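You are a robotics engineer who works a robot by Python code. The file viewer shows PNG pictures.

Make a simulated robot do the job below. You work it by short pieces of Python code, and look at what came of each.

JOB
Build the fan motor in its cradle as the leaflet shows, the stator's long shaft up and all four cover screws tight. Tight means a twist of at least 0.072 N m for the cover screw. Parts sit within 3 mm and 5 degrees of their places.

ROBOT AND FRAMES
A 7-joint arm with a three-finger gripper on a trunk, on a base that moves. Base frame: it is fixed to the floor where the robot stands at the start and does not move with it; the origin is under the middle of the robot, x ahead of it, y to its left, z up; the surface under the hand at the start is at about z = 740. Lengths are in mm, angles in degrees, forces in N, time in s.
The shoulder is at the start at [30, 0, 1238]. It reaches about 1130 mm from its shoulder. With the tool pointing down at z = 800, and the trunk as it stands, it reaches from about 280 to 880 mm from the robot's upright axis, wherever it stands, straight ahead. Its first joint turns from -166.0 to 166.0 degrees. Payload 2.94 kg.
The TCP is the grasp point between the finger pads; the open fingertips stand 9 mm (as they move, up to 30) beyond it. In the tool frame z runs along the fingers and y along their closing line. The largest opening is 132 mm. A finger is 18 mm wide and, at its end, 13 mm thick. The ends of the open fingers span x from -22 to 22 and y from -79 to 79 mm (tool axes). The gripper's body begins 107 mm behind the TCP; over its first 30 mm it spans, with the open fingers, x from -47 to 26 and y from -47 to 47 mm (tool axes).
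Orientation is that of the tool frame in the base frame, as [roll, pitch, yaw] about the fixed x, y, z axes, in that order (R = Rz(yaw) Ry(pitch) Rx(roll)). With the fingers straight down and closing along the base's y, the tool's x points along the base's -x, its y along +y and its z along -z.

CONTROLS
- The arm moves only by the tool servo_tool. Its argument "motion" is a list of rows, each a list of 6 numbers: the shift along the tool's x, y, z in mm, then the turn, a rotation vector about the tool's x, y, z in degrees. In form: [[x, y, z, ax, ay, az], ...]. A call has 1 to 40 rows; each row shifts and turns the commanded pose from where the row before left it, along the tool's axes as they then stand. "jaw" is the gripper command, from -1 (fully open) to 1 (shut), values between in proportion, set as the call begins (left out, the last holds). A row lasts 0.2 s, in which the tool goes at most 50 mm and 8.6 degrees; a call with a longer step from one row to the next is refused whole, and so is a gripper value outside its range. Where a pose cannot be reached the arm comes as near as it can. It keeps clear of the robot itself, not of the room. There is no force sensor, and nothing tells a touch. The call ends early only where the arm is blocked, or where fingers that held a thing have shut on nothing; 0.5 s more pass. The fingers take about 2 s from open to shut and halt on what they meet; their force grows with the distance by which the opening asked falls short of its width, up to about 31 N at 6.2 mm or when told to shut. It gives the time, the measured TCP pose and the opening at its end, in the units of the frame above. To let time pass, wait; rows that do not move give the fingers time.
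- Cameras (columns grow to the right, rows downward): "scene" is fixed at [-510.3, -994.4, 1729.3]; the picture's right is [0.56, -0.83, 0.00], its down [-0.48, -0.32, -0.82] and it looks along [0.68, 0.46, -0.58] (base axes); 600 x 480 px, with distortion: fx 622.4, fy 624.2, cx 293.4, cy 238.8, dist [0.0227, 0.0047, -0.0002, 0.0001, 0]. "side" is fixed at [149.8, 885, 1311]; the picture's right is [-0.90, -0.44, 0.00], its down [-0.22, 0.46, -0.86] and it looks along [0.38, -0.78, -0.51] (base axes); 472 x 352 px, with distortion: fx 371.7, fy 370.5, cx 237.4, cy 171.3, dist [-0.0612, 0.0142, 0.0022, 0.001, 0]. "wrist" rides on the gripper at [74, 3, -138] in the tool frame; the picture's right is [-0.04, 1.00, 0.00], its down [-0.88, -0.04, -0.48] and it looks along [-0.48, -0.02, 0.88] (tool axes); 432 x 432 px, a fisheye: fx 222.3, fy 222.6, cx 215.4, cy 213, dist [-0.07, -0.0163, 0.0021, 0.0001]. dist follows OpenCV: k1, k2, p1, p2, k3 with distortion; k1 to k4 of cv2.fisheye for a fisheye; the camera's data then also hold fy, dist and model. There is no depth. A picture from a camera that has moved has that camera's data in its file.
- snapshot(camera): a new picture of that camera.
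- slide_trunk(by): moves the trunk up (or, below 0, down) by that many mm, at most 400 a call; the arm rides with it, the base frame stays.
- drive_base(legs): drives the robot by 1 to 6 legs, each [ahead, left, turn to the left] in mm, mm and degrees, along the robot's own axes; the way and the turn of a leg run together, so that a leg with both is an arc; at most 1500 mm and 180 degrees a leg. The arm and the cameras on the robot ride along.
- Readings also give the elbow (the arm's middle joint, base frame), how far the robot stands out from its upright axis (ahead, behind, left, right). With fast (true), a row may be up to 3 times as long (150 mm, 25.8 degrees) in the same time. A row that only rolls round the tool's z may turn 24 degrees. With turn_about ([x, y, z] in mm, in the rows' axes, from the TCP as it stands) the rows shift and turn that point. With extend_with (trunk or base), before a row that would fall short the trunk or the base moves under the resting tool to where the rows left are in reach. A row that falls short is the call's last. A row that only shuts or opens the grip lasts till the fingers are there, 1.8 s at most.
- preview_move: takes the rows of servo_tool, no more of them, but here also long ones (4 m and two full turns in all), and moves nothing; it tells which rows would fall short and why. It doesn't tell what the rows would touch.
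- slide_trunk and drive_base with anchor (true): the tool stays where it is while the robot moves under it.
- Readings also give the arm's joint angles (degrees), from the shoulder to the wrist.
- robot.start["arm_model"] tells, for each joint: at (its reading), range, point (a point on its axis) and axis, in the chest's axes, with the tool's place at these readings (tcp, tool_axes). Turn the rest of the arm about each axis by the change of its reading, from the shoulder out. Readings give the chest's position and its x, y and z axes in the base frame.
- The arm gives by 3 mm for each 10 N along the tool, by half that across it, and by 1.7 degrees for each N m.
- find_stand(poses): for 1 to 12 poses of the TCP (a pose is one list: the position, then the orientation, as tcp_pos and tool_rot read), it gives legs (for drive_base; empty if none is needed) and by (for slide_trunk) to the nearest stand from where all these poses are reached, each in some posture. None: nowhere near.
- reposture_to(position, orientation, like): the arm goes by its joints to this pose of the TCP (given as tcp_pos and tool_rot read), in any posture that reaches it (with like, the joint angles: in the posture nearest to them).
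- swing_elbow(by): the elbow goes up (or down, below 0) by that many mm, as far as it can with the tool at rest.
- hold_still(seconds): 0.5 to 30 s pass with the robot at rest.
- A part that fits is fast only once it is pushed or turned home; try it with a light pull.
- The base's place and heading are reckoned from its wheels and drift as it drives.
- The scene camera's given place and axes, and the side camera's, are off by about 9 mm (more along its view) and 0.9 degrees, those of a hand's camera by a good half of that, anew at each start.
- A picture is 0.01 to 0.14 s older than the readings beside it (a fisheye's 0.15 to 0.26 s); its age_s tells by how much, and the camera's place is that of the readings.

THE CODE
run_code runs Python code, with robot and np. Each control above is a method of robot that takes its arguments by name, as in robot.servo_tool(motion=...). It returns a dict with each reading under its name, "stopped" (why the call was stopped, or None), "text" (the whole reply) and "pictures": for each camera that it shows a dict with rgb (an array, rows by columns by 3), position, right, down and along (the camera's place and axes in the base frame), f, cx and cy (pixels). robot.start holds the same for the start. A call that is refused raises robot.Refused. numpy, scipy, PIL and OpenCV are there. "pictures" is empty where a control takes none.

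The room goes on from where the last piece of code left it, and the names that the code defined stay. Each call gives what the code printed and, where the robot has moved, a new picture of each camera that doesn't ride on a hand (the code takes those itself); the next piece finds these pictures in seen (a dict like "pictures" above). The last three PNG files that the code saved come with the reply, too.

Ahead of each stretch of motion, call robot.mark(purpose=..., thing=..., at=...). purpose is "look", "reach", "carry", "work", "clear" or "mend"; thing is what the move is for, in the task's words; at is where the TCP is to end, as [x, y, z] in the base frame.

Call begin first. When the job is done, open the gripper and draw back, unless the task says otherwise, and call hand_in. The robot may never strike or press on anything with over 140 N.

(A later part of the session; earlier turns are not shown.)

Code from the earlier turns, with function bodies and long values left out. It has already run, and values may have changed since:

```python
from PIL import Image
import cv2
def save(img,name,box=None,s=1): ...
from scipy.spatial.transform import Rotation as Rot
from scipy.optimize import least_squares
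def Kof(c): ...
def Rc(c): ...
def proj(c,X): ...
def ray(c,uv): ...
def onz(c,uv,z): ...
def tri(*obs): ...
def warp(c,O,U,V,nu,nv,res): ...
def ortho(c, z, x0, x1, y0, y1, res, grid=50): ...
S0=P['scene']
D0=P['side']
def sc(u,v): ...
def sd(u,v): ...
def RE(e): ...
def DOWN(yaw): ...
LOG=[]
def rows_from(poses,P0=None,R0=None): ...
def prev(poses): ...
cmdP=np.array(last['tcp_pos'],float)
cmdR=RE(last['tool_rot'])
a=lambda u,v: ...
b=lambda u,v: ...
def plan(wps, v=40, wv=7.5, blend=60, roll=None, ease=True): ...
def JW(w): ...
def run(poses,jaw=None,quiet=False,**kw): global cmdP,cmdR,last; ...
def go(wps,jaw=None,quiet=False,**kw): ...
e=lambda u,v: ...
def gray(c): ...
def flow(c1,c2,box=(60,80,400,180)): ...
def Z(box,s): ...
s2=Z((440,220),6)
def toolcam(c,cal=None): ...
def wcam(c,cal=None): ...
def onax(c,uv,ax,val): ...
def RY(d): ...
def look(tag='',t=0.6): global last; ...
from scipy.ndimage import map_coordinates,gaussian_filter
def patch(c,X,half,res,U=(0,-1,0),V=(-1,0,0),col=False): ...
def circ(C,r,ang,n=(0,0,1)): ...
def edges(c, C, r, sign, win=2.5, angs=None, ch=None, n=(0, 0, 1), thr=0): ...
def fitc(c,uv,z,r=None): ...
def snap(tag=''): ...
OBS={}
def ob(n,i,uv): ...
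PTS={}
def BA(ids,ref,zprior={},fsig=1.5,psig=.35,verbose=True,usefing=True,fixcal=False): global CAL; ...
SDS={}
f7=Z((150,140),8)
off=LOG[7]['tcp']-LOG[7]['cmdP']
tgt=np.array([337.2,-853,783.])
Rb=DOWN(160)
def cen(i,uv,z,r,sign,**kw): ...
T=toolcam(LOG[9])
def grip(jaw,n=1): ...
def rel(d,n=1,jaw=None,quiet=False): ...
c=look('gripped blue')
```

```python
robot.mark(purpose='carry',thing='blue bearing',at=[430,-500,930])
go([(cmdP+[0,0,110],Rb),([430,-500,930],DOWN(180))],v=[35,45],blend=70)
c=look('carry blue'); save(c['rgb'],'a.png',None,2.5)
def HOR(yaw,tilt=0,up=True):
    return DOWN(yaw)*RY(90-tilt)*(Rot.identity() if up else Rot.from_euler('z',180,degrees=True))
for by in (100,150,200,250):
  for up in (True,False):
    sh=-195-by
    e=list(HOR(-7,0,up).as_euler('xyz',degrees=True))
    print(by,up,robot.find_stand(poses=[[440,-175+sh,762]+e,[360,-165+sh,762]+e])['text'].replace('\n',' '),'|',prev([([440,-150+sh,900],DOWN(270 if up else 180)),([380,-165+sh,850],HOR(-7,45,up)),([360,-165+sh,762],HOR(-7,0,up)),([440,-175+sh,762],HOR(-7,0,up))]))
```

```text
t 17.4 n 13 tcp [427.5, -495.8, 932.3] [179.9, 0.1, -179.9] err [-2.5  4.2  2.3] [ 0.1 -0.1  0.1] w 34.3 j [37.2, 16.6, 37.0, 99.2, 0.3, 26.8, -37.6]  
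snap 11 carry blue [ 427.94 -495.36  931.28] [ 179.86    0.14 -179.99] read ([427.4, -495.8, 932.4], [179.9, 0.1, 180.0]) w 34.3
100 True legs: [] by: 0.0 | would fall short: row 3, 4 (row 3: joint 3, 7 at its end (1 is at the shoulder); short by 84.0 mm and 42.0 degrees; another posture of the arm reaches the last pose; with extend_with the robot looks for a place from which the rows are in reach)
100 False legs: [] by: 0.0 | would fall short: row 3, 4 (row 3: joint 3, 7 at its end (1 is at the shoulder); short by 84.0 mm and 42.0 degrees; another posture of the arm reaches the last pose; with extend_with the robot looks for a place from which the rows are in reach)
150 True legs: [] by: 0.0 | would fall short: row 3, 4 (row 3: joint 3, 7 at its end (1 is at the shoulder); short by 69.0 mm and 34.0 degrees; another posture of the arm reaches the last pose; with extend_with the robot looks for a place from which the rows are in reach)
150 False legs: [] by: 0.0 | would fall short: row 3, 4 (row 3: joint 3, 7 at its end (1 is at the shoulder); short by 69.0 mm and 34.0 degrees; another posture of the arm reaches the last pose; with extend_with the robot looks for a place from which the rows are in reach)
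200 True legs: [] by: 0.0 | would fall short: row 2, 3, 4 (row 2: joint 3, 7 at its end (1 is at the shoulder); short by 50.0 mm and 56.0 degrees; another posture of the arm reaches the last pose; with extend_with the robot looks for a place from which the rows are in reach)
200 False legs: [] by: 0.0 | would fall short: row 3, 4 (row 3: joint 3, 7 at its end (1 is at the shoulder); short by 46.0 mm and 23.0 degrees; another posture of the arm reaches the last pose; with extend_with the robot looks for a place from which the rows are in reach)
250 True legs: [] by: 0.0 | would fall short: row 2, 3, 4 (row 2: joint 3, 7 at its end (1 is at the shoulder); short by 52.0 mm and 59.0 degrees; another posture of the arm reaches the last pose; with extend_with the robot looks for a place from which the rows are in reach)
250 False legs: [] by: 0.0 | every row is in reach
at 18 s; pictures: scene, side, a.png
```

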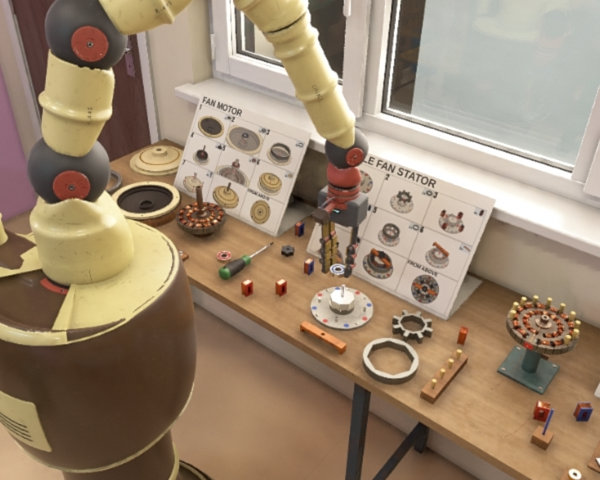

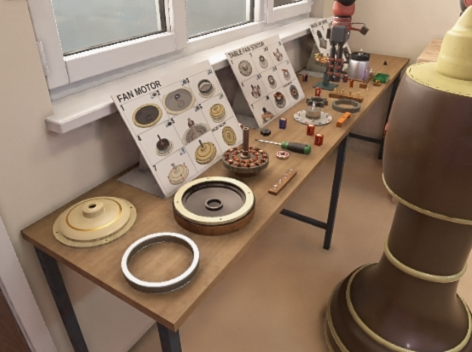

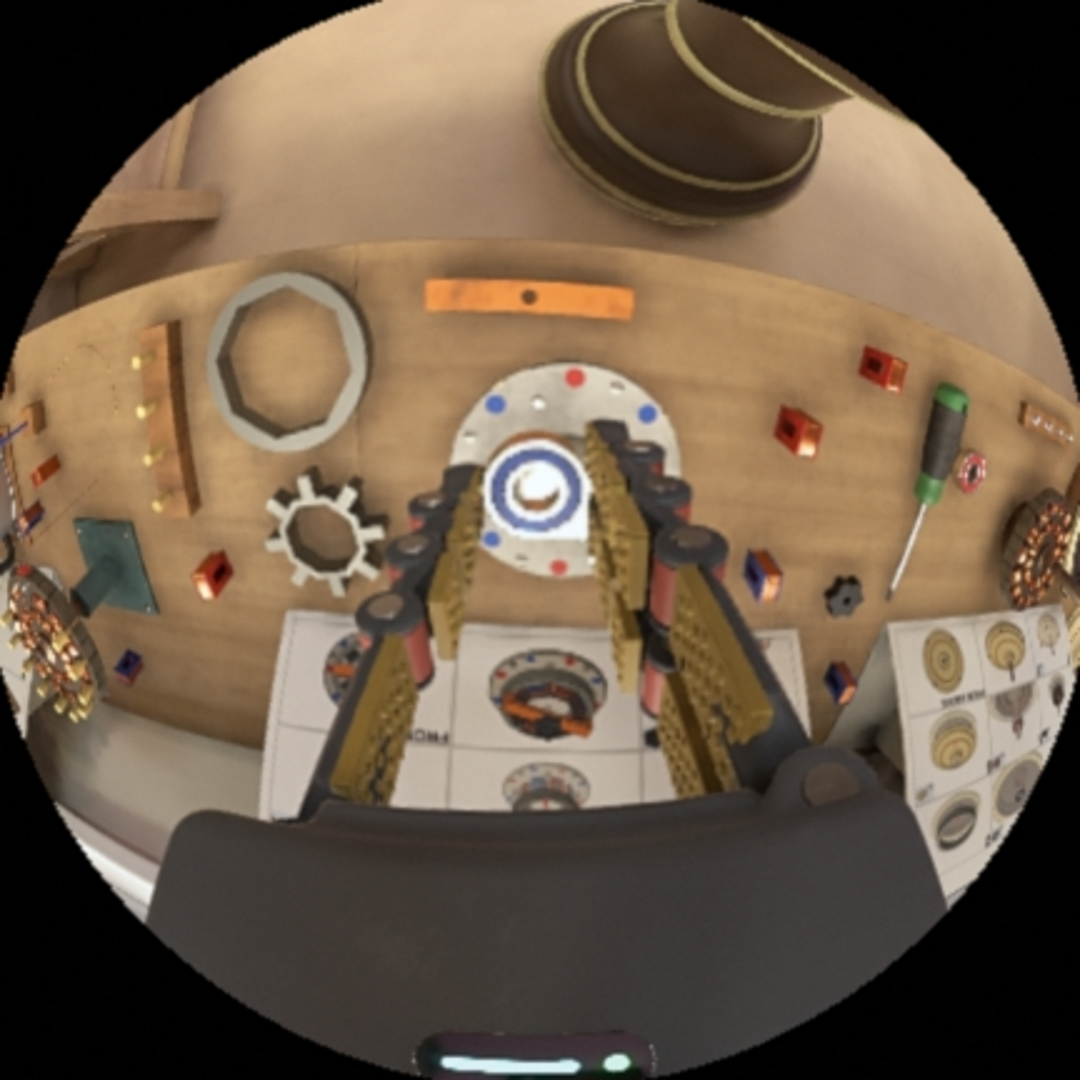

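```python
for n,q in [('red1',b(574,377)),('red3',b(558,567)),('hole',b(529,296)),('peg1',b(137,361)),('peg2',b(142,411)),('peg3',b(149,459)),('peg4',b(157,506))]: ob(n,11,q)
robot.mark(purpose='carry',thing='blue bearing',at=[428,-70,930])
last=robot.drive_base(legs=[[0,425,0]]); SESS=2
c=look('after drive 2',1.5); print(last['text'])
cmdP=(np.array(last['tcp_pos'],float)+c['tcp'])/2; cmdR=c['rot']; c['cmdP']=cmdP.copy(); c['cmdR']=cmdR
save(c['rgb'],'a.png',None,2.5)
BA([0,5,6,7,9,11],1)
for n in PTS: print(n,PTS[n],SDS[n])
```

```text
snap 12 after drive 2 [427.49 -85.46 932.02] [-179.93    0.17  179.69] read ([427.2, -85.2, 931.9], [180.0, 0.1, 179.9]) w 34.3
t: 22.2
tcp_pos: [427.2, -85.2, 931.9]
tool_rot: [180.0, 0.1, 179.9]
gripper_width: 34.3
joint angles: [37.2, 16.6, 37.0, 99.3, 0.3, 26.9, -37.6]
elbow: [241.8, 57.3, 1551.2]
trunk travel left (down, up): [-302.0, 238.0]
robot x, y, heading: [1.7, 219.1, -0.5]
stands out: [494.0, 270.0, 270.0, 365.0]
chest position: [4.6, 216.6, 1236.3]
chest axes: [[1.0, -0.0066, -0.0038], [0.0066, 1.0, 0.0015], [0.0037, -0.0016, 1.0]]
CAL [-0.9  -0.11 -0.91 -0.46 -0.12  0.12] +- [0.85 0.7  1.19 0.13 0.21 0.14] sess [-0.01  3.17 -0.15] npts 15
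0 10 med px 0.18 tcp [ 356.61 -388.44 1032.59] -cam [-0.69  2.32 -0.11] -read [-1.39  2.26 -0.61] -cmd [-1.39  2.26 -0.61] drot [ 0.05  0.01 -0.01]
5 13 med px 0.19 tcp [ 393.33 -833.85  961.08] -cam [ 1.15 -0.1   1.47] -read [ 0.73  1.05 -0.42] -cmd [-1.67  1.15  1.08] drot [ 0.02 -0.04 -0.03]
6 11 med px 0.29 tcp [ 411.34 -855.8   837.71] -cam [-1.11 -0.18 -0.17] -read [-0.16  0.    1.21] -cmd [-1.55  3.15  2.53] drot [-0.   -0.02 -0.02]
7 9 med px 0.21 tcp [ 424.2  -863.37  783.34] -cam [ 0.01 -0.8   0.18] -read [ 0.9   0.53 -0.66] -cmd [-0.24  1.59  2.27] drot [0.   0.   0.01]
9 8 med px 0.20 tcp [ 337.35 -853.27  781.86] -cam [-0.12 -0.45 -0.78] -read [-0.95  0.73 -0.84] -cmd [-0.26  1.47  1.71] drot [-0.01  0.02  0.06]
11 7 med px 0.23 tcp [ 427.46 -496.03  932.2 ] -cam [-0.49 -0.67  0.93] -read [ 0.06 -0.23 -0.2 ] -cmd [-2.54  3.97  2.2 ] drot [-0.04  0.02 -0.02]
bearing [ 428.75 -864.12  743.5 ] [1.41 0.89 2.46]
ps1 [ 517.68 -864.43  741.78] [1.64 0.86 1.78]
ps2 [ 507.24 -944.    744.03] [1.79 1.21 2.  ]
peg1 [ 369.03 -763.23  778.47] [0.95 0.68 1.53]
peg2 [ 404.77 -767.04  778.71] [1.02 0.7  1.5 ]
peg3 [ 440.58 -770.58  778.69] [1.1  0.72 1.47]
yellow [  322.7  -1051.44   760.34] [1.11 1.9  2.03]
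leaf [ 623.19 -630.8   780.76] [1.61 1.11 1.65]
red [ 481.35 -901.03  861.92] [1.58 1.01 1.64]
red2 [ 486.02 -544.84  745.32] [1.44 1.11 1.84]
red1 [ 427.03 -473.07  744.87] [1.42 0.97 2.32]
red3 [ 558.37 -486.69  745.53] [1.82 1.07 2.27]
hole [ 375.21 -497.17  756.56] [1.25 0.91 2.18]
peg4 [ 475.81 -774.35  778.85] [1.29 0.78 1.53]
bearing2 [ 337.81 -852.92  746.34] [0.98 0.74 2.02]
at 22 s; pictures: scene, side, a.png
```

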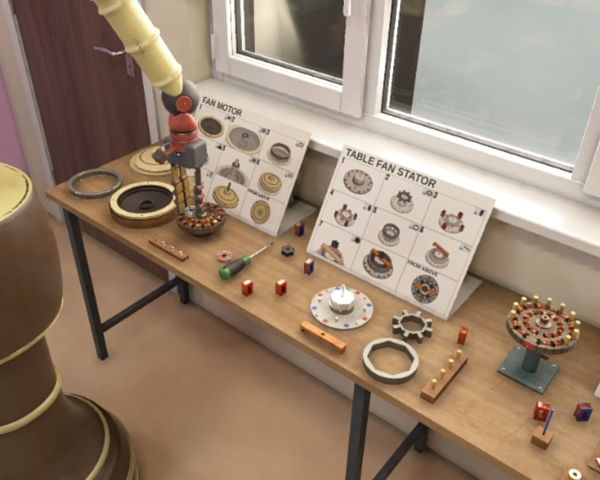

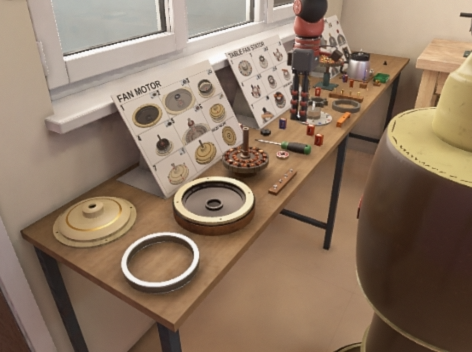

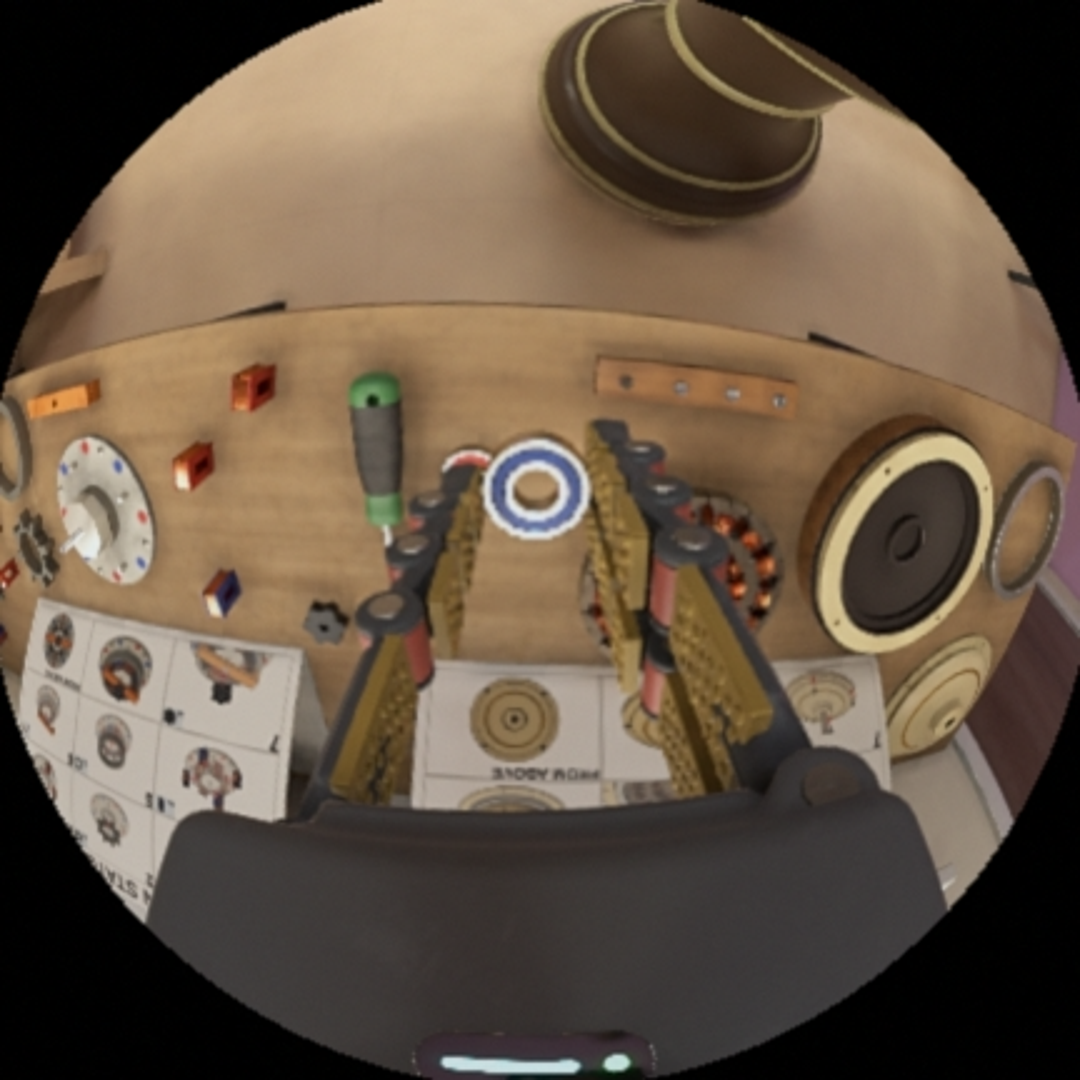

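```python
c=wcam(LOG[12]); print('seat',onz(c,b(907,538),760))
robot.mark(purpose='carry',thing='blue bearing',at=[505,215,900])
go([([440,120,930],DOWN(192)),([505,215,900],DOWN(200))],v=45,blend=80)
c=look('above housing'); save(c['rgb'],'a.png',None,2.5)
save(LOG[12]['rgb'],'b.png',(220,120,432,320),5)
```

```text
seat [543.56 204.3  760.  ]
t 25.0 n 9 tcp [505.1, 217.7, 901.3] [-179.9, -0.1, -159.8] err [0.1 2.7 1.3] [-0.13  0.06  0.2 ] w 34.3 j [-0.2, 17.0, 40.1, 100.8, -0.3, 21.9, -20.1]  
snap 13 above housing [504.83 217.44 899.85] [-179.94   -0.12 -159.93] read ([505.2, 217.6, 901.3], [-179.8, -0.1, -159.9]) w 34.3
at 26 s; pictures: scene, side, a.png, b.png
```

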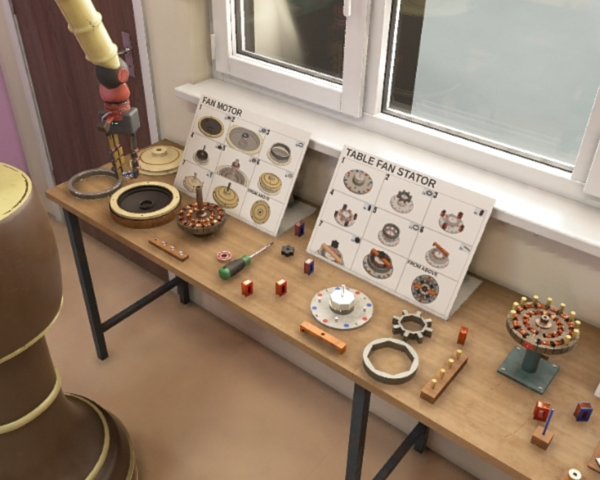

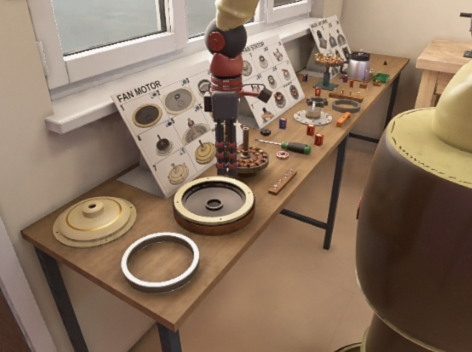

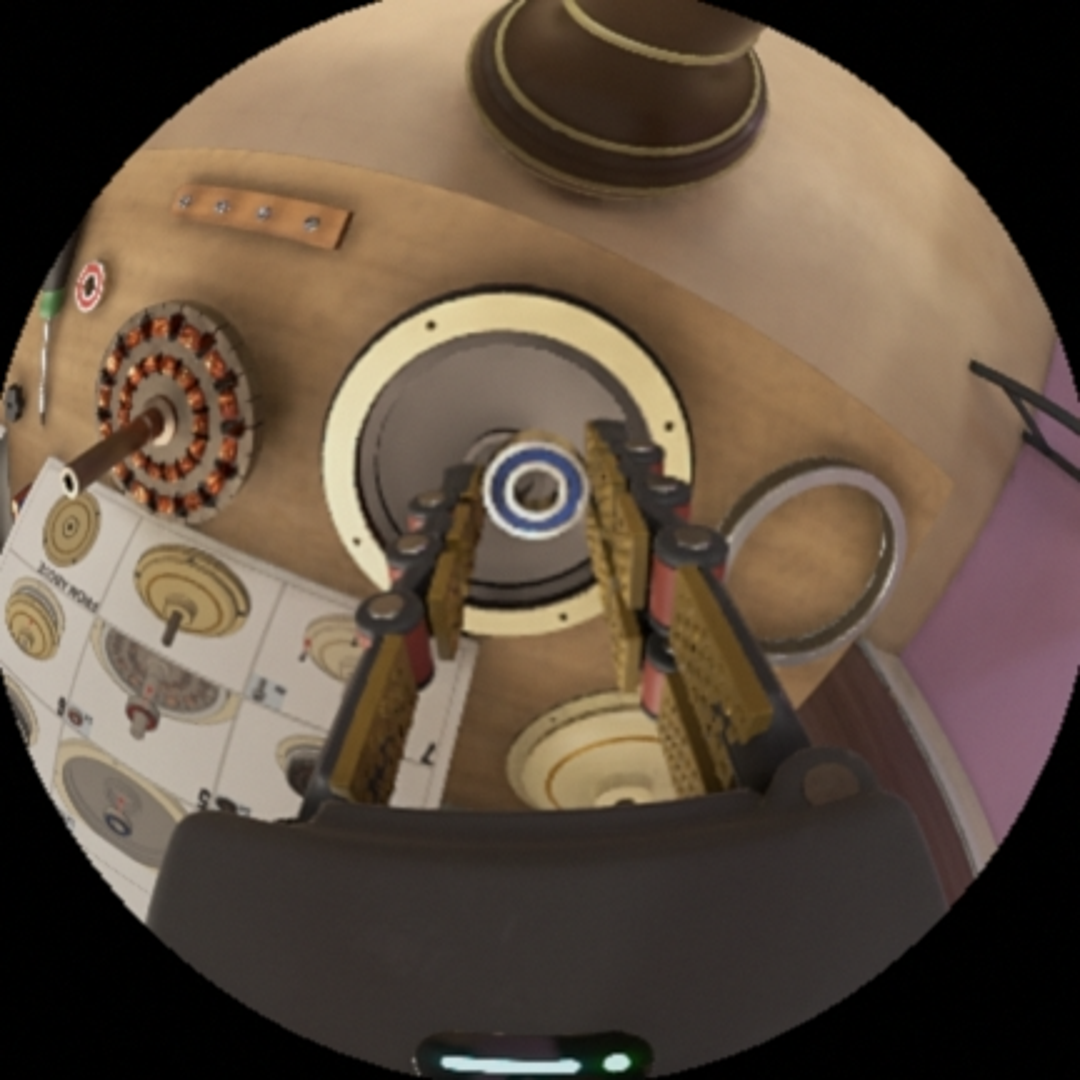

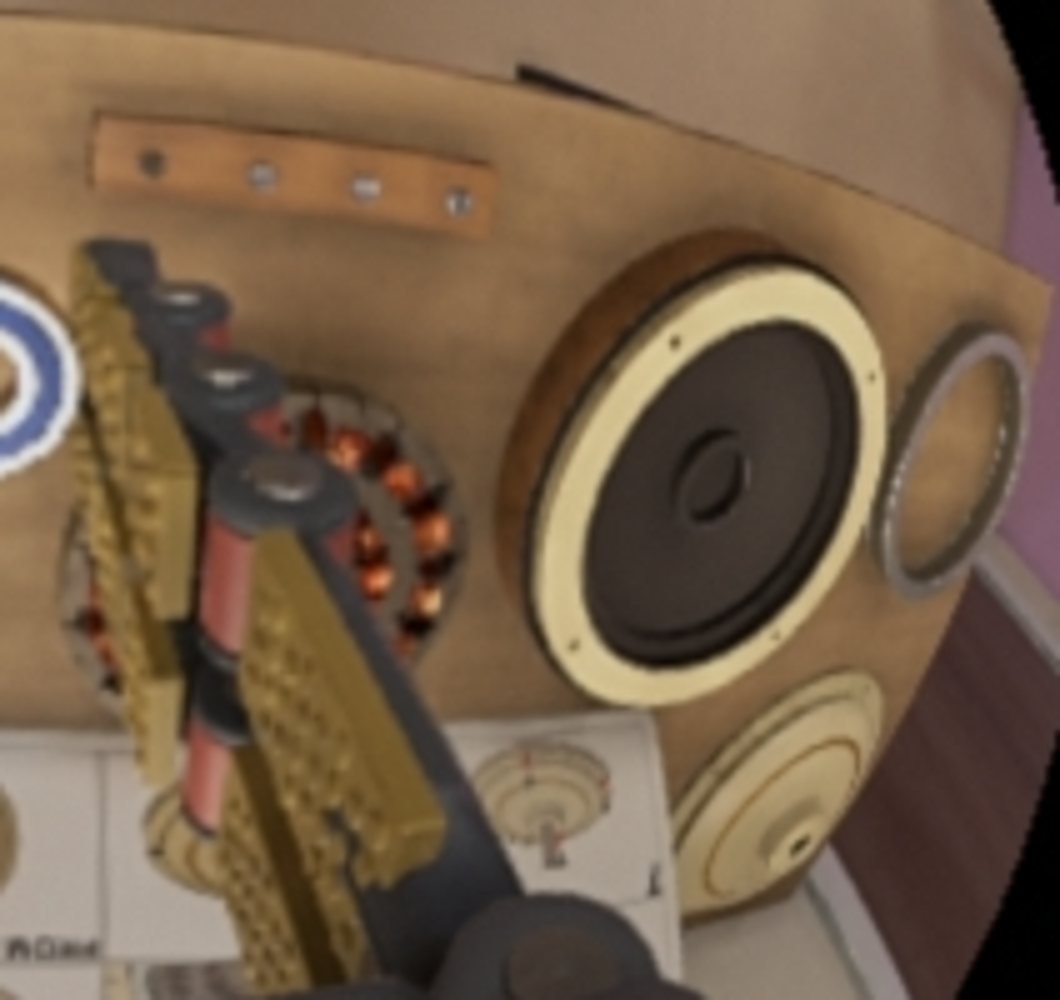

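```python
def blob(i,uv,sign=-1,rad=3,ch=None):
    im=np.asarray((LOG[i] if isinstance(i,int) else i)['rgb']).astype(float); im=im.mean(2) if ch is None else im@np.array(ch,float)
    u0,v0=int(round(uv[0])),int(round(uv[1])); R=int(np.ceil(rad))+1
    uu,vv=np.meshgrid(np.arange(u0-R,u0+R+1),np.arange(v0-R,v0+R+1)); m=np.hypot(uu-uv[0],vv-uv[1])<=rad; uu=uu[m];vv=vv[m]; z=im[vv,uu]
    f=lambda p:p[2]+p[3]*np.exp(-((uu-p[0])**2+(vv-p[1])**2)/(2*p[4]**2))-z
    s=least_squares(f,[uv[0],uv[1],np.median(z),sign*np.ptp(z),rad/2.5],loss='soft_l1',f_scale=8)
    if np.hypot(*(s.x[:2]-uv))>1.5: print('blob far',uv,s.x); return np.array(uv)
    return s.x[:2]
f12=Z((220,120),5)
for n,p,q in [('h1',f12(675,342),b(431,325)),('h2',f12(871,377),b(669,426)),('h3',f12(776,636),b(563,617)),('h4',f12(574,646),b(357,541))]:
    ob(n,12,blob(12,p,rad=2)); ob(n,13,blob(13,q,rad=3.5))
for n,p,q in [('s1',f12(459,202),b(312,224)),('s2',f12(366,188),b(264,213)),('s3',f12(262,176),b(222,207)),('s4',f12(151,163),b(185,202)),('lf',b(514,719),b(69,527)),('knob',b(323,624),b(13,403))]:
    ob(n,12,p); ob(n,13,q)
for n,q in [('red1',b(86,447)),('red3',b(117,576)),('hole',b(55,404)),('red2',b(61,499))]: ob(n,12,q)
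ob('knob',11,b(846,596)); ob('lf',11,b(943,660)); ob('redb',11,b(972,471)); ob('redb',13,b(90,286)); ob('sdtip',11,b(889,600)); ob('sdtip',13,b(43,424))
PTS={}
IDS=[0,5,6,7,9,11,12,13]
BA(IDS,2)
for n in PTS: print(n,PTS[n],SDS[n])
H=np.array([PTS['h%d'%k] for k in (1,2,3,4)]); HC=H.mean(0); print(HC,np.linalg.norm(H-HC,axis=1),np.degrees(np.arctan2(*(H-HC)[:,1::-1].T)))
```

```text
CAL [-1.05 -0.09 -1.09 -0.44 -0.05  0.1 ] +- [0.8  0.6  1.18 0.08 0.18 0.11] sess [ 1.38 -1.88 -0.5   1.28 -5.13 -0.34] npts 27
0 10 med px 0.23 tcp [ 355.65 -395.74 1032.58] -cam [-1.65 -4.99 -0.12] -read [-2.35 -5.04 -0.62] -cmd [-2.35 -5.04 -0.62] drot [ 0.04  0.01 -0.01]
5 13 med px 0.19 tcp [ 389.78 -841.28  960.96] -cam [-2.4  -7.53  1.35] -read [-2.82 -6.38 -0.54] -cmd [-5.22 -6.28  0.96] drot [ 0.01 -0.04 -0.04]
6 11 med px 0.20 tcp [ 407.49 -863.35  837.75] -cam [-4.96 -7.74 -0.12] -read [-4.01 -7.55  1.25] -cmd [-5.39 -4.4   2.58] drot [ 0.   -0.02 -0.  ]
7 9 med px 0.21 tcp [ 420.27 -870.98  783.35] -cam [-3.92 -8.41  0.19] -read [-3.03 -7.08 -0.65] -cmd [-4.17 -6.01  2.28] drot [0.   0.   0.01]
9 8 med px 0.21 tcp [ 333.54 -860.38  781.95] -cam [-3.93 -7.57 -0.69] -read [-4.76 -6.38 -0.75] -cmd [-4.07 -5.64  1.8 ] drot [-0.01  0.01  0.06]
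11 11 med px 0.24 tcp [ 425.85 -503.73  932.16] -cam [-2.09 -8.37  0.88] -read [-1.55 -7.93 -0.24] -cmd [-4.15 -3.73  2.16] drot [-0.04  0.02 -0.03]
12 14 med px 0.12 tcp [427.24 -85.13 931.91] -cam [-0.24  0.33 -0.11] -read [0.04 0.07 0.01] -cmd [-0.1   0.2  -0.05] drot [ 0.03 -0.    0.02]
13 12 med px 0.11 tcp [505.06 217.45 900.65] -cam [0.24 0.02 0.8 ] -read [-0.14 -0.15 -0.65] -cmd [0.06 2.45 0.65] drot [-0.03 -0.   -0.  ]
bearing [ 424.54 -871.7   743.93] [2.72 2.42 2.43]
ps1 [ 513.41 -872.52  741.97] [2.83 2.42 1.77]
ps2 [ 502.61 -951.98  744.15] [3.14 2.6  1.99]
peg1 [ 365.56 -770.6   778.78] [2.25 2.24 1.51]
peg2 [ 401.26 -774.6   778.97] [2.29 2.25 1.49]
peg3 [ 437.02 -778.34  778.89] [2.34 2.26 1.46]
yellow [  317.65 -1058.28   760.7 ] [3.12 2.99 1.96]
leaf [ 620.29 -639.69  780.7 ] [2.2  2.35 1.52]
red [ 477.06 -908.87  862.07] [2.93 2.41 1.64]
red2 [ 482.67 -553.57  746.41] [1.84 2.2  1.68]
red1 [ 425.49 -480.77  744.14] [1.63 2.03 1.87]
red3 [ 556.75 -495.21  745.06] [1.8  2.13 1.8 ]
hole [ 373.46 -504.71  756.83] [1.64 2.05 1.84]
peg4 [ 472.22 -782.29  778.98] [2.45 2.29 1.53]
bearing2 [ 333.85 -860.01  746.71] [2.51 2.35 1.99]
h1 [479.37 155.36 772.92] [1.16 0.93 2.07]
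h2 [493.49 284.82 771.77] [1.35 1.48 2.71]
h3 [622.99 270.88 772.04] [2.16 1.5  2.76]
h4 [608.26 141.44 773.44] [1.64 1.03 2.13]
s1 [439.48  69.21 751.87] [1.13 0.92 2.  ]
s2 [435.48  35.4  752.99] [1.13 0.92 1.99]
s3 [432.47   1.36 752.32] [1.14 0.94 2.01]
s4 [428.4  -32.93 752.53] [1.16 0.97 2.07]
lf [ 673.99 -115.81  780.56] [1.86 1.35 1.9 ]
knob [ 598.35 -259.29  752.47] [1.71 1.63 1.94]
redb [ 489.08 -129.6   746.08] [1.41 1.71 1.95]
sdtip [ 614.76 -197.98  743.44] [1.76 1.86 1.96]
[551.03 213.12 772.54] [92.04 91.93 92.28 91.73] [-141.12  128.75   38.75  -51.4 ]
at 26 s; pictures: none, as the robot has not moved
```

```python
def avgpic(cam,n=6):
    ps=[robot.snapshot(camera=cam)['pictures'][cam] for k in range(n)]
    d=dict(ps[0]); d['rgb']=np.mean([p['rgb'] for p in ps],0); return d
def fixcam(c,x):
    d=dict(c); d['position']=np.array(c['position'])+x[:3]; M=Rot.from_rotvec(x[3:],degrees=True).apply(Rc(c)); d['right'],d['down'],d['along']=M; return d
def pnp(c,obs):
    X=np.array([PTS[n] for n,_ in obs]);U=np.array([u for _,u in obs])
    s=least_squares(lambda x:np.r_[(proj(fixcam(c,x),X)-U).ravel()/.4,x/[8,8,8,.7,.7,.7]],np.zeros(6),loss='soft_l1')
    print(s.x,[(n,np.round(e,1).tolist()) for (n,_),e in zip(obs,proj(fixcam(c,s.x),X)-U)]); return s.x
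SIDEOBS=[('h1',blob(D0,sd(917,571),rad=2.5)),('h2',blob(D0,sd(803,676),rad=2.5)),('h3',blob(D0,sd(630,608),rad=2.5)),('h4',sd(752,514)),('s1',sd(1021,546)),('s4',sd(1086,482)),('redb',sd(1049,415)),('knob',sd(983,325)),('sdtip',sd(940,359)),('lf',sd(835,343)),('leaf',sd(1098,168))]
SCOBS=[('h1',sc(369,541)),('h3',sc(392,411)),('h4',sc(507,468)),('s1',sc(421,631)),('s4',sc(523,689)),('redb',sc(697,701)),('knob',sc(950,678)),('sdtip',sc(893,652)),('lf',sc(841,527)),('bearing',s2(297,1044)),('ps1',s2(379,892)),('ps2',s2(601,1006)),('red',s2(532,757)),('peg4',s2(115,787)),('peg3',s2(66,843))]
XD=pnp(D0,SIDEOBS); XS=pnp(S0,SCOBS)
def overlay(c,box,s,curves=(),pts=(),name='a.png',gain=1,gamma=1):
    rgb=255*np.clip(np.asarray(c['rgb'],float)/255*gain,0,1)**gamma
    im=np.array(Image.fromarray(rgb.astype(np.uint8)).crop(box).resize((int((box[2]-box[0])*s),int((box[3]-box[1])*s)),Image.BICUBIC))
    cols=[(0,255,0),(255,0,0),(0,255,255),(255,0,255),(255,255,0),(0,128,255)]
    for k,X in enumerate(curves):
        for u in (proj(c,X)-box[:2]+.5)*s-.5: cv2.circle(im,(int(round(u[0])),int(round(u[1]))),1,cols[k%6],-1)
    for k,X in enumerate(pts):
        u=(proj(c,X)-box[:2]+.5)*s-.5; cv2.drawMarker(im,(int(round(u[0])),int(round(u[1]))),cols[k%6],cv2.MARKER_CROSS,12,1)
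    if name: Image.fromarray(im).save(name)
    return im
AN=np.arange(0,360,5.)
def ring(xy,z,r,an=AN): return circ([xy[0],xy[1],z],r+0*an,an)
def axisz(c,uv,xy):
    zs=np.arange(700,1000,.1); e=np.linalg.norm(proj(c,np.c_[np.tile(xy[:2],(len(zs),1)),zs])-uv,axis=1); return zs[e.argmin()],e.min()
print(axisz(wcam(LOG[12]),f12(717,476),HC),axisz(fixcam(D0,XD),sd(776,613),HC),axisz(fixcam(S0,XS),sc(386,494),HC))
cv=[ring(HC,756,17.7,AN[::3]),ring(HC,756,22,AN[::3]),ring(HC,772.5,82),ring(HC,772.5,102),ring(HC,762,82)]
overlay(wcam(LOG[12]),(310,160,410,270),10,cv,gamma=.6)
overlay(fixcam(D0,XD),(165,165,265,245),12,cv,name='b.png',gamma=.7)
# bearing in the hand
def inhand(i,uv,z,rs,ch):
    T=toolcam(LOG[i]); out=[]
    for r,sg in rs:
        C=onz(T,uv,z)
        for k in range(2):
            p,e=fitc(T,edges(T,C,r,sg,win=2,ch=ch),z); C=np.array([p[0],p[1],z])
        out.append(p)
    return np.array(out)
for i in (10,12,13): print(i,inhand(i,b(537,490),25,[(14.5,1),(10.5,-1)],(1,0,-1)).ravel())
```

```text
[ 7.52  0.63 -2.74  0.26 -0.09 -0.15] [('h1', [0.1, -0.3]), ('h2', [-0.1, 0.3]), ('h3', [-0.1, 0.2]), ('h4', [0.2, -0.1]), ('s1', [-0.2, -0.0]), ('s4', [-0.6, -0.3]), ('redb', [0.2, 0.4]), ('knob', [0.4, 0.0]), ('sdtip', [0.1, -0.4]), ('lf', [0.4, -0.1]), ('leaf', [-0.4, 0.2])]
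[-11.28  -4.79   4.89  -0.67  -0.43  -0.62] [('h1', [-0.4, -0.1]), ('h3', [0.1, -0.2]), ('h4', [-0.0, -0.2]), ('s1', [0.1, 0.3]), ('s4', [0.1, 0.2]), ('redb', [-0.1, 0.2]), ('knob', [0.3, 0.3]), ('sdtip', [-0.7, -1.0]), ('lf', [0.4, -0.0]), ('bearing', [-0.0, 1.1]), ('ps1', [0.4, 0.3]), ('ps2', [-0.1, 0.1]), ('red', [-0.1, -0.7]), ('peg4', [-0.2, -0.3]), ('peg3', [0.0, -0.3])]
(np.float64(749.8000000000113), np.float64(1.3951016316549836)) (np.float64(753.7000000000122), np.float64(0.08832226737860198)) (np.float64(753.9000000000123), np.float64(0.670950589746864))
10 [-0.27 -0.43 14.25 -0.24 -0.24 10.77]
12 [-0.38 -0.39 14.3  -0.26 -0.21 10.68]
13 [-0.22 -0.22 14.34 -0.38 -0.59 10.77]
at 26 s; pictures: a.png, b.png
```

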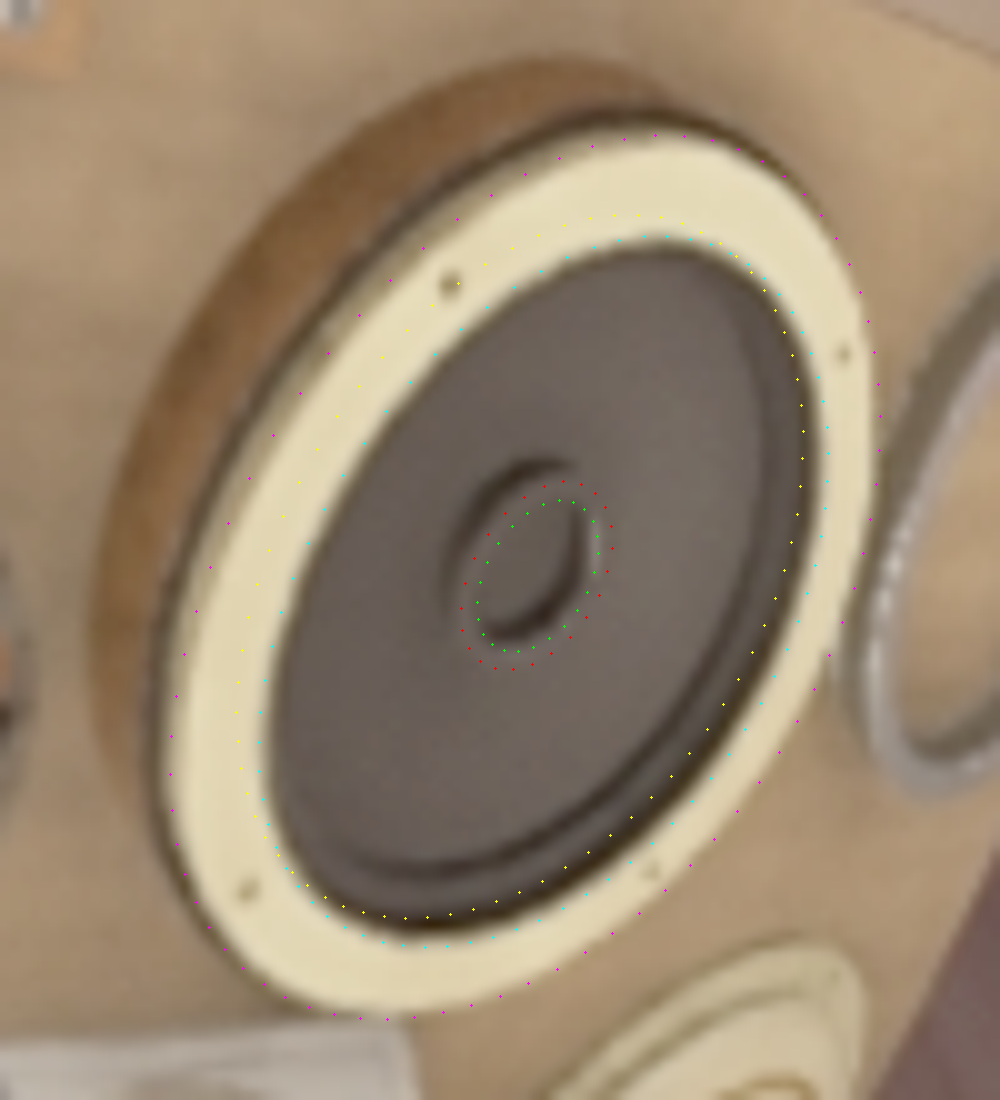

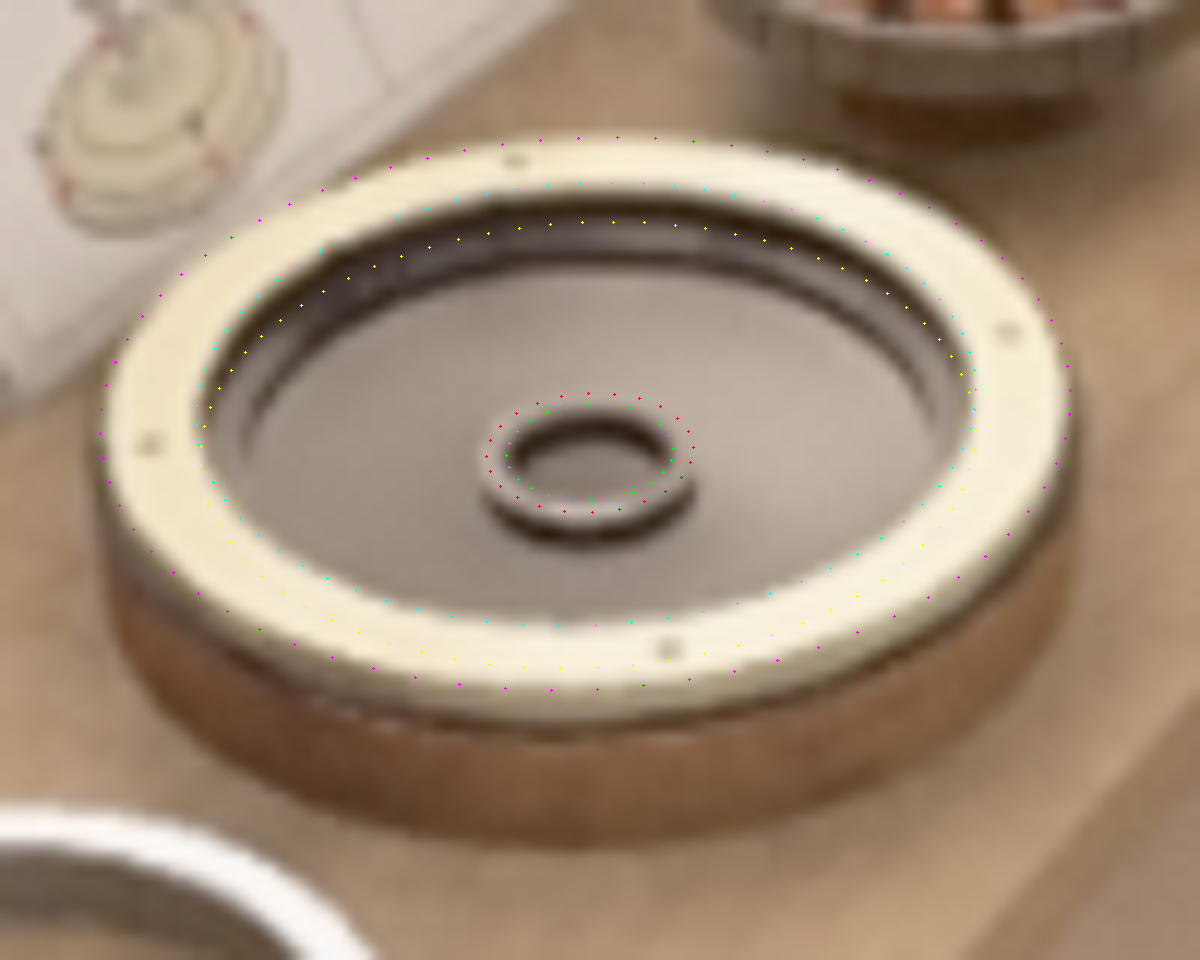

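```python
off=LOG[13]['tcp']-LOG[13]['cmdP']
tgt=np.array([HC[0],HC[1],797.])
robot.mark(purpose='carry',thing='blue bearing',at=list(tgt))
go([(tgt+[-5,0,45]-off,DOWN(150)),(tgt-off,DOWN(129))],v=[35,18],wv=8.3,blend=30)
c=look('over seat'); save(c['rgb'],'a.png',None,2.5)
def track(i,names,show=True):
    c=wcam(LOG[i])
    for n in names:
        u=proj(c,PTS[n]); q=blob(i,u,rad=4); q=blob(i,q,rad=4); ob(n,i,q)
        if show: print(n,u,q-u)
overlay(wcam(c),(0,0,432,432),2.5,[ring(HC,754,17.7,AN[::3]),ring(HC,754,23,AN[::3]),ring(HC,772.5,80)],[PTS[n] for n in ('h1','h2','h3','h4','s1','s2','s3','s4','lf','redb')],name='a.png')
```

```text
t 28.1 n 10 tcp [550.7, 212.7, 797.5] [179.8, 0.0, 129.1] err [-0.27  2.03  1.15] [ 0.13 -0.16  0.1 ] w 34.3 j [0.4, 32.5, 41.4, 88.1, 0.8, 17.7, 49.5]  
snap 14 over seat [549.52 213.08 796.79] [179.8   -0.08 129.03] read ([550.4, 213.1, 797.6], [179.8, -0.2, 129.2]) w 34.3
at 29 s; pictures: scene, side, a.png
```

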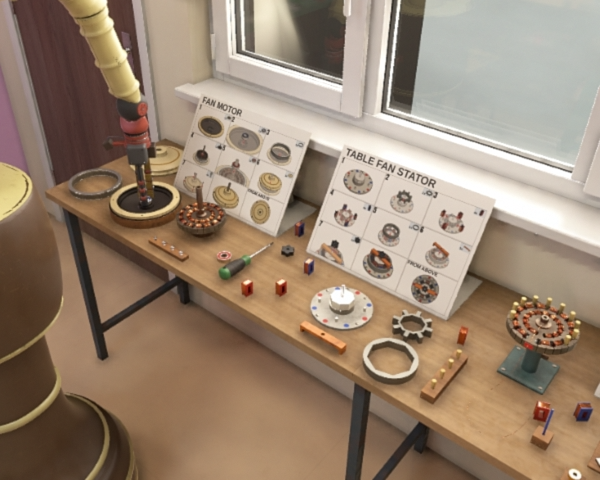

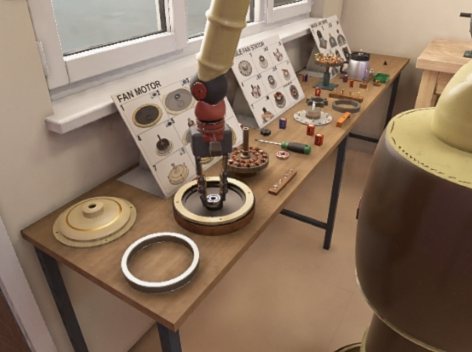

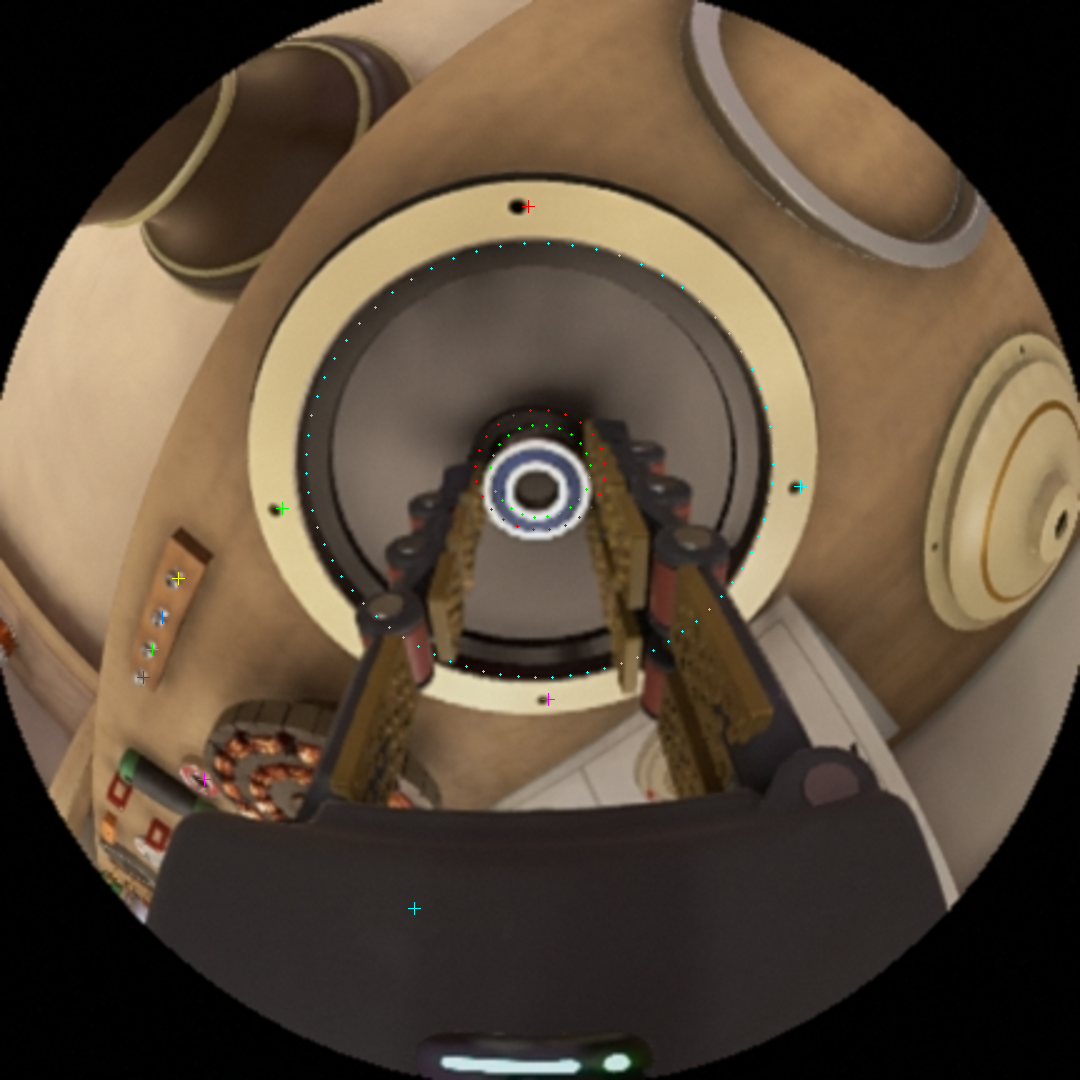

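```python
for n,q in [('h1',b(275,510)),('h2',b(517,206)),('h3',b(795,488)),('h4',b(543,700))]: ob(n,14,blob(14,q,rad=5.5 if n=='h2' else 4))
for n,q in [('s1',b(174,579)),('s2',b(160,617)),('s3',b(149,650)),('s4',b(141,678))]: ob(n,14,q)
ob('c1',14,blob(14,b(934,547),rad=3)); ob('c1',13,blob(13,b(553,720),rad=2.5))
ob('ctop',14,b(1061,526)); ob('ctop',12,f12(799,848))
IDS.append(14); BA(IDS,2)
def housing():
    global HC
    H=np.array([PTS['h%d'%k] for k in (1,2,3,4)]); HC=H.mean(0); print('HC',HC,H[:,2],np.linalg.norm(H-HC,axis=1),np.degrees(np.arctan2(*(H-HC)[:,1::-1].T)))
housing()
for n in ('c1','ctop','s1','s2','s3','s4','redb','bearing2'): print(n,PTS[n],[np.round(proj(wcam(LOG[i]),PTS[n])-u,1) for i,u in OBS[n].items()])
c=LOG[14]; print('seat in tool',c['rot'].inv().apply([HC[0],HC[1],754]-c['tcp']))
print(inhand(14,b(537,490),25.7,[(14.5,1),(10.5,-1)],(1,0,0)).ravel())
w_=wcam(c)
print(fitc(w_,edges(w_,HC,80,1,angs=np.r_[np.arange(20,240,3),np.arange(285,335,3)]),HC[2]),fitc(w_,edges(w_,HC,101,-1,angs=np.r_[np.arange(20,240,3),np.arange(285,335,3)]),HC[2]))
overlay(w_,(110,80,320,290),5,[ring(HC,754,17.7,AN[::3]),ring(HC,754,23,AN[::3]),ring(HC,HC[2],80),ring(HC,762,72)],gamma=.6)
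```

```text
blob far (373.3, 218.5) [379.57 216.61 117.51 112.94   0.05]
CAL [-0.72 -0.08 -1.6  -0.47  0.    0.09] +- [0.67 0.55 1.06 0.07 0.12 0.1 ] sess [ 1.4  -1.34 -0.46  1.08 -4.39 -0.3 ] npts 29
0 10 med px 0.23 tcp [ 355.9  -394.98 1032.59] -cam [-1.4  -4.22 -0.1 ] -read [-2.1  -4.28 -0.61] -cmd [-2.1  -4.28 -0.61] drot [ 0.04  0.01 -0.01]
5 13 med px 0.19 tcp [ 390.2  -840.33  960.92] -cam [-1.98 -6.58  1.31] -read [-2.4  -5.43 -0.58] -cmd [-4.8  -5.33  0.92] drot [ 0.01 -0.04 -0.04]
6 11 med px 0.20 tcp [ 407.92 -862.33  837.76] -cam [-4.53 -6.72 -0.11] -read [-3.58 -6.53  1.26] -cmd [-4.96 -3.38  2.58] drot [ 0.   -0.02 -0.  ]
7 9 med px 0.21 tcp [ 420.67 -869.9   783.35] -cam [-3.52 -7.33  0.19] -read [-2.63 -6.   -0.65] -cmd [-3.77 -4.93  2.29] drot [0.   0.   0.01]
9 8 med px 0.21 tcp [ 333.9  -859.37  781.94] -cam [-3.57 -6.56 -0.7 ] -read [-4.4  -5.37 -0.76] -cmd [-3.71 -4.63  1.8 ] drot [-0.01  0.01  0.06]
11 11 med px 0.24 tcp [ 426.03 -502.72  932.2 ] -cam [-1.91 -7.35  0.93] -read [-1.37 -6.92 -0.2 ] -cmd [-3.97 -2.72  2.2 ] drot [-0.04  0.02 -0.03]
12 15 med px 0.16 tcp [427.25 -84.91 932.12] -cam [-0.23  0.55  0.1 ] -read [0.05 0.29 0.22] -cmd [-0.09  0.42  0.16] drot [0.05 0.   0.03]
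13 13 med px 0.14 tcp [504.69 216.95 900.73] -cam [-0.14 -0.49  0.87] -read [-0.51 -0.65 -0.57] -cmd [-0.31  1.95  0.73] drot [-0.04 -0.    0.01]
14 10 med px 0.09 tcp [550.33 213.35 796.89] -cam [0.81 0.27 0.11] -read [-0.07  0.25 -0.71] -cmd [-0.64  2.68  0.54] drot [ 0.    0.   -0.02]
HC [549.25 212.31 774.91] [775.27 774.72 774.29 775.35] [91.46 91.34 91.72 91.27] [-141.15  128.94   38.8   -51.22]
c1 [744.58 305.34 740.8 ] [array([-0.1, -0. ]), array([0. , 0.1])]
ctop [790.33 383.2  783.43] [array([0., 0.]), array([-0., -0.])]
s1 [438.44  69.16 754.06] [array([ 0.1, -0.1]), array([-0.1, -0. ]), array([ 0.1, -0. ])]
s2 [434.74  35.56 754.18] [array([-0.1, -0.1]), array([0.2, 0.2]), array([-0.1,  0.1])]
s3 [431.49   1.59 754.26] [array([ 0., -0.]), array([-0. , -0.1]), array([0.1, 0. ])]
s4 [427.68 -32.64 754.36] [array([-0.1,  0.2]), array([-0., -0.]), array([-0.1, -0.2])]
redb [ 488.04 -129.17  747.5 ] [array([-0. ,  0.2]), array([ 0. , -0.2])]
bearing2 [ 333.78 -858.71  747.2 ] [array([ 0.2, -0.1]), array([-0.2,  0.1])]
seat in tool [-0.19 -1.63 42.89]
[-0.45 -0.31 14.86 -0.64 -0.28 10.53]
(array([549.33, 212.57,  81.04]), np.float64(0.17120352749613232)) (array([549.15, 212.07,  99.84]), np.float64(0.1207969975102543))
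at 29 s; pictures: a.png
```

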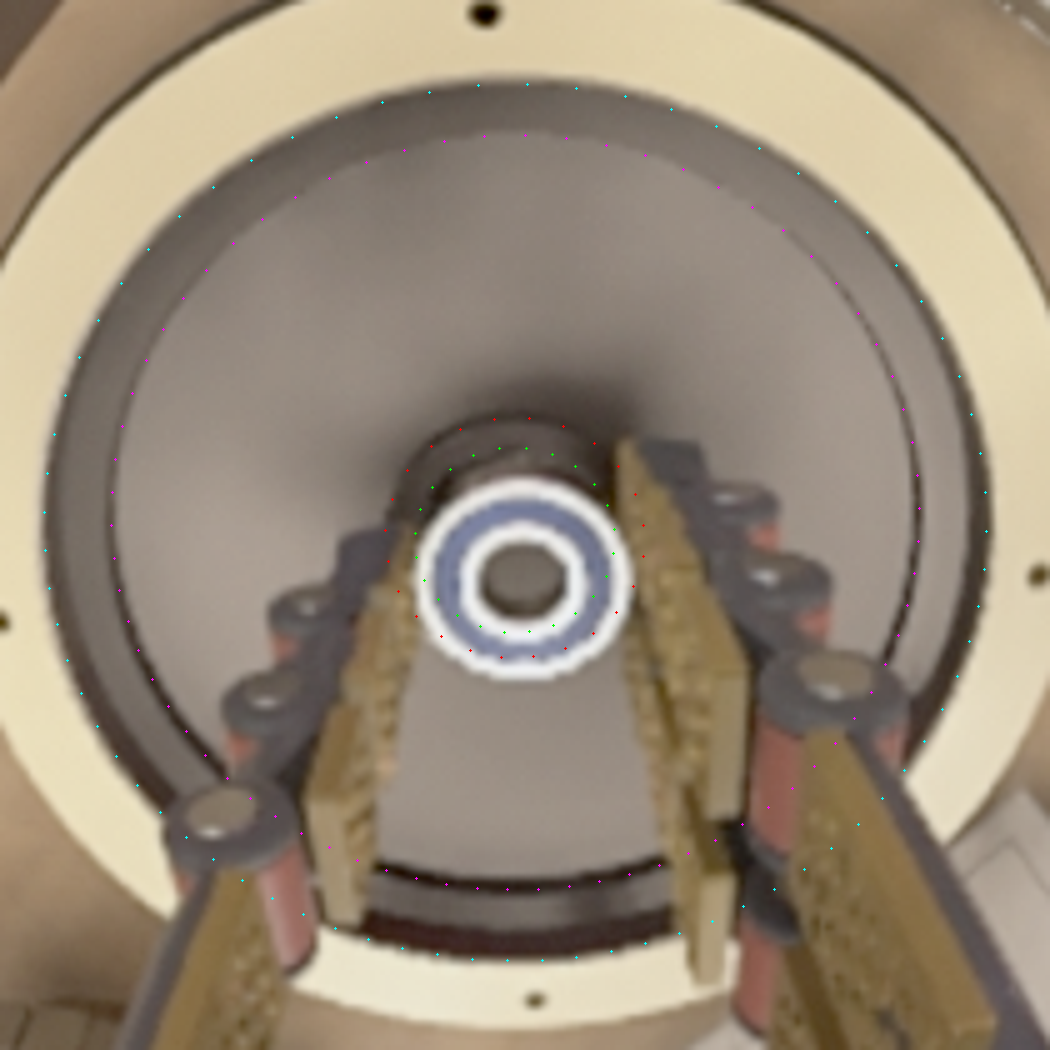

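```python
def locate(i,names=('h1','h2','h3','h4'),rad=4.5,show=True):
    c=LOG[i]; p0=(c['tcp0']+np.array(c['read'][0]))/2; c['tcp']=p0.copy(); c['rot']=c['rot0']; g=gaussian_filter(np.asarray(c['rgb'],float).mean(2),1)-gaussian_filter(np.asarray(c['rgb'],float).mean(2),3)
    for n in names:
        u=proj(wcam(c),PTS[n]); u0,v0=np.round(u).astype(int); sub=g[v0-3:v0+4,u0-3:u0+4]; k=np.unravel_index(sub.argmin(),sub.shape)
        q=blob(i,np.array([u0-3+k[1],v0-3+k[0]],float),rad=rad); ob(n,i,blob(i,q,rad=rad))
    X=np.array([PTS[n] for n in names]);U=np.array([OBS[n][i] for n in names])
    def f(x):
        d=dict(c); d['tcp']=p0+x[:3]; d['rot']=Rot.from_rotvec(x[3:],degrees=True)*c['rot0']
        return np.r_[(proj(wcam(d),X)-U).ravel()/.15,x/[.7,.7,.7,.07,.07,.07]]
    s=least_squares(f,np.zeros(6)); c['tcp']=p0+s.x[:3]; c['rot']=Rot.from_rotvec(s.x[3:],degrees=True)*c['rot0']
    if show: print('loc',i,c['tcp'],'corr',s.x,'-cmd',c['tcp']-c['cmdP'],'res',np.round(s.fun[:-6]*.15,2))
    return c['tcp']
c=LOG[14]; d=c['rot'].apply([-.2,-1.33,0]); d[2]=-3.5
robot.mark(purpose='carry',thing='blue bearing',at=[HC[0],HC[1],785])
rel(d,2); c=look('seat mouth',.5); locate(c['id']); print('seat in tool',c['rot'].inv().apply([HC[0],HC[1],756]-c['tcp']))
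```

```text
t 29.5 n 2 tcp [549.8, 212.8, 792.4] [179.8, -0.2, 129.2] err [-0.26  3.12 -0.45] [ 0.28 -0.03  0.2 ] w 34.3 j [0.5, 33.0, 41.4, 87.8, 0.8, 17.5, 49.3]  
snap 15 seat mouth [548.9  212.37 792.7 ] [179.83  -0.07 128.95] read ([549.9, 212.9, 792.2], [179.8, -0.2, 129.2]) w 34.3
loc 15 [550.06 211.94 793.01] corr [ 0.66 -0.69  0.56 -0.02 -0.01  0.05] -cmd [0.   2.27 0.16] res [ 0.04  0.02 -0.03 -0.06 -0.1   0.01  0.11  0.09]
seat in tool [ 0.76 -0.5  37.01]
at 30 s; pictures: scene, side
```

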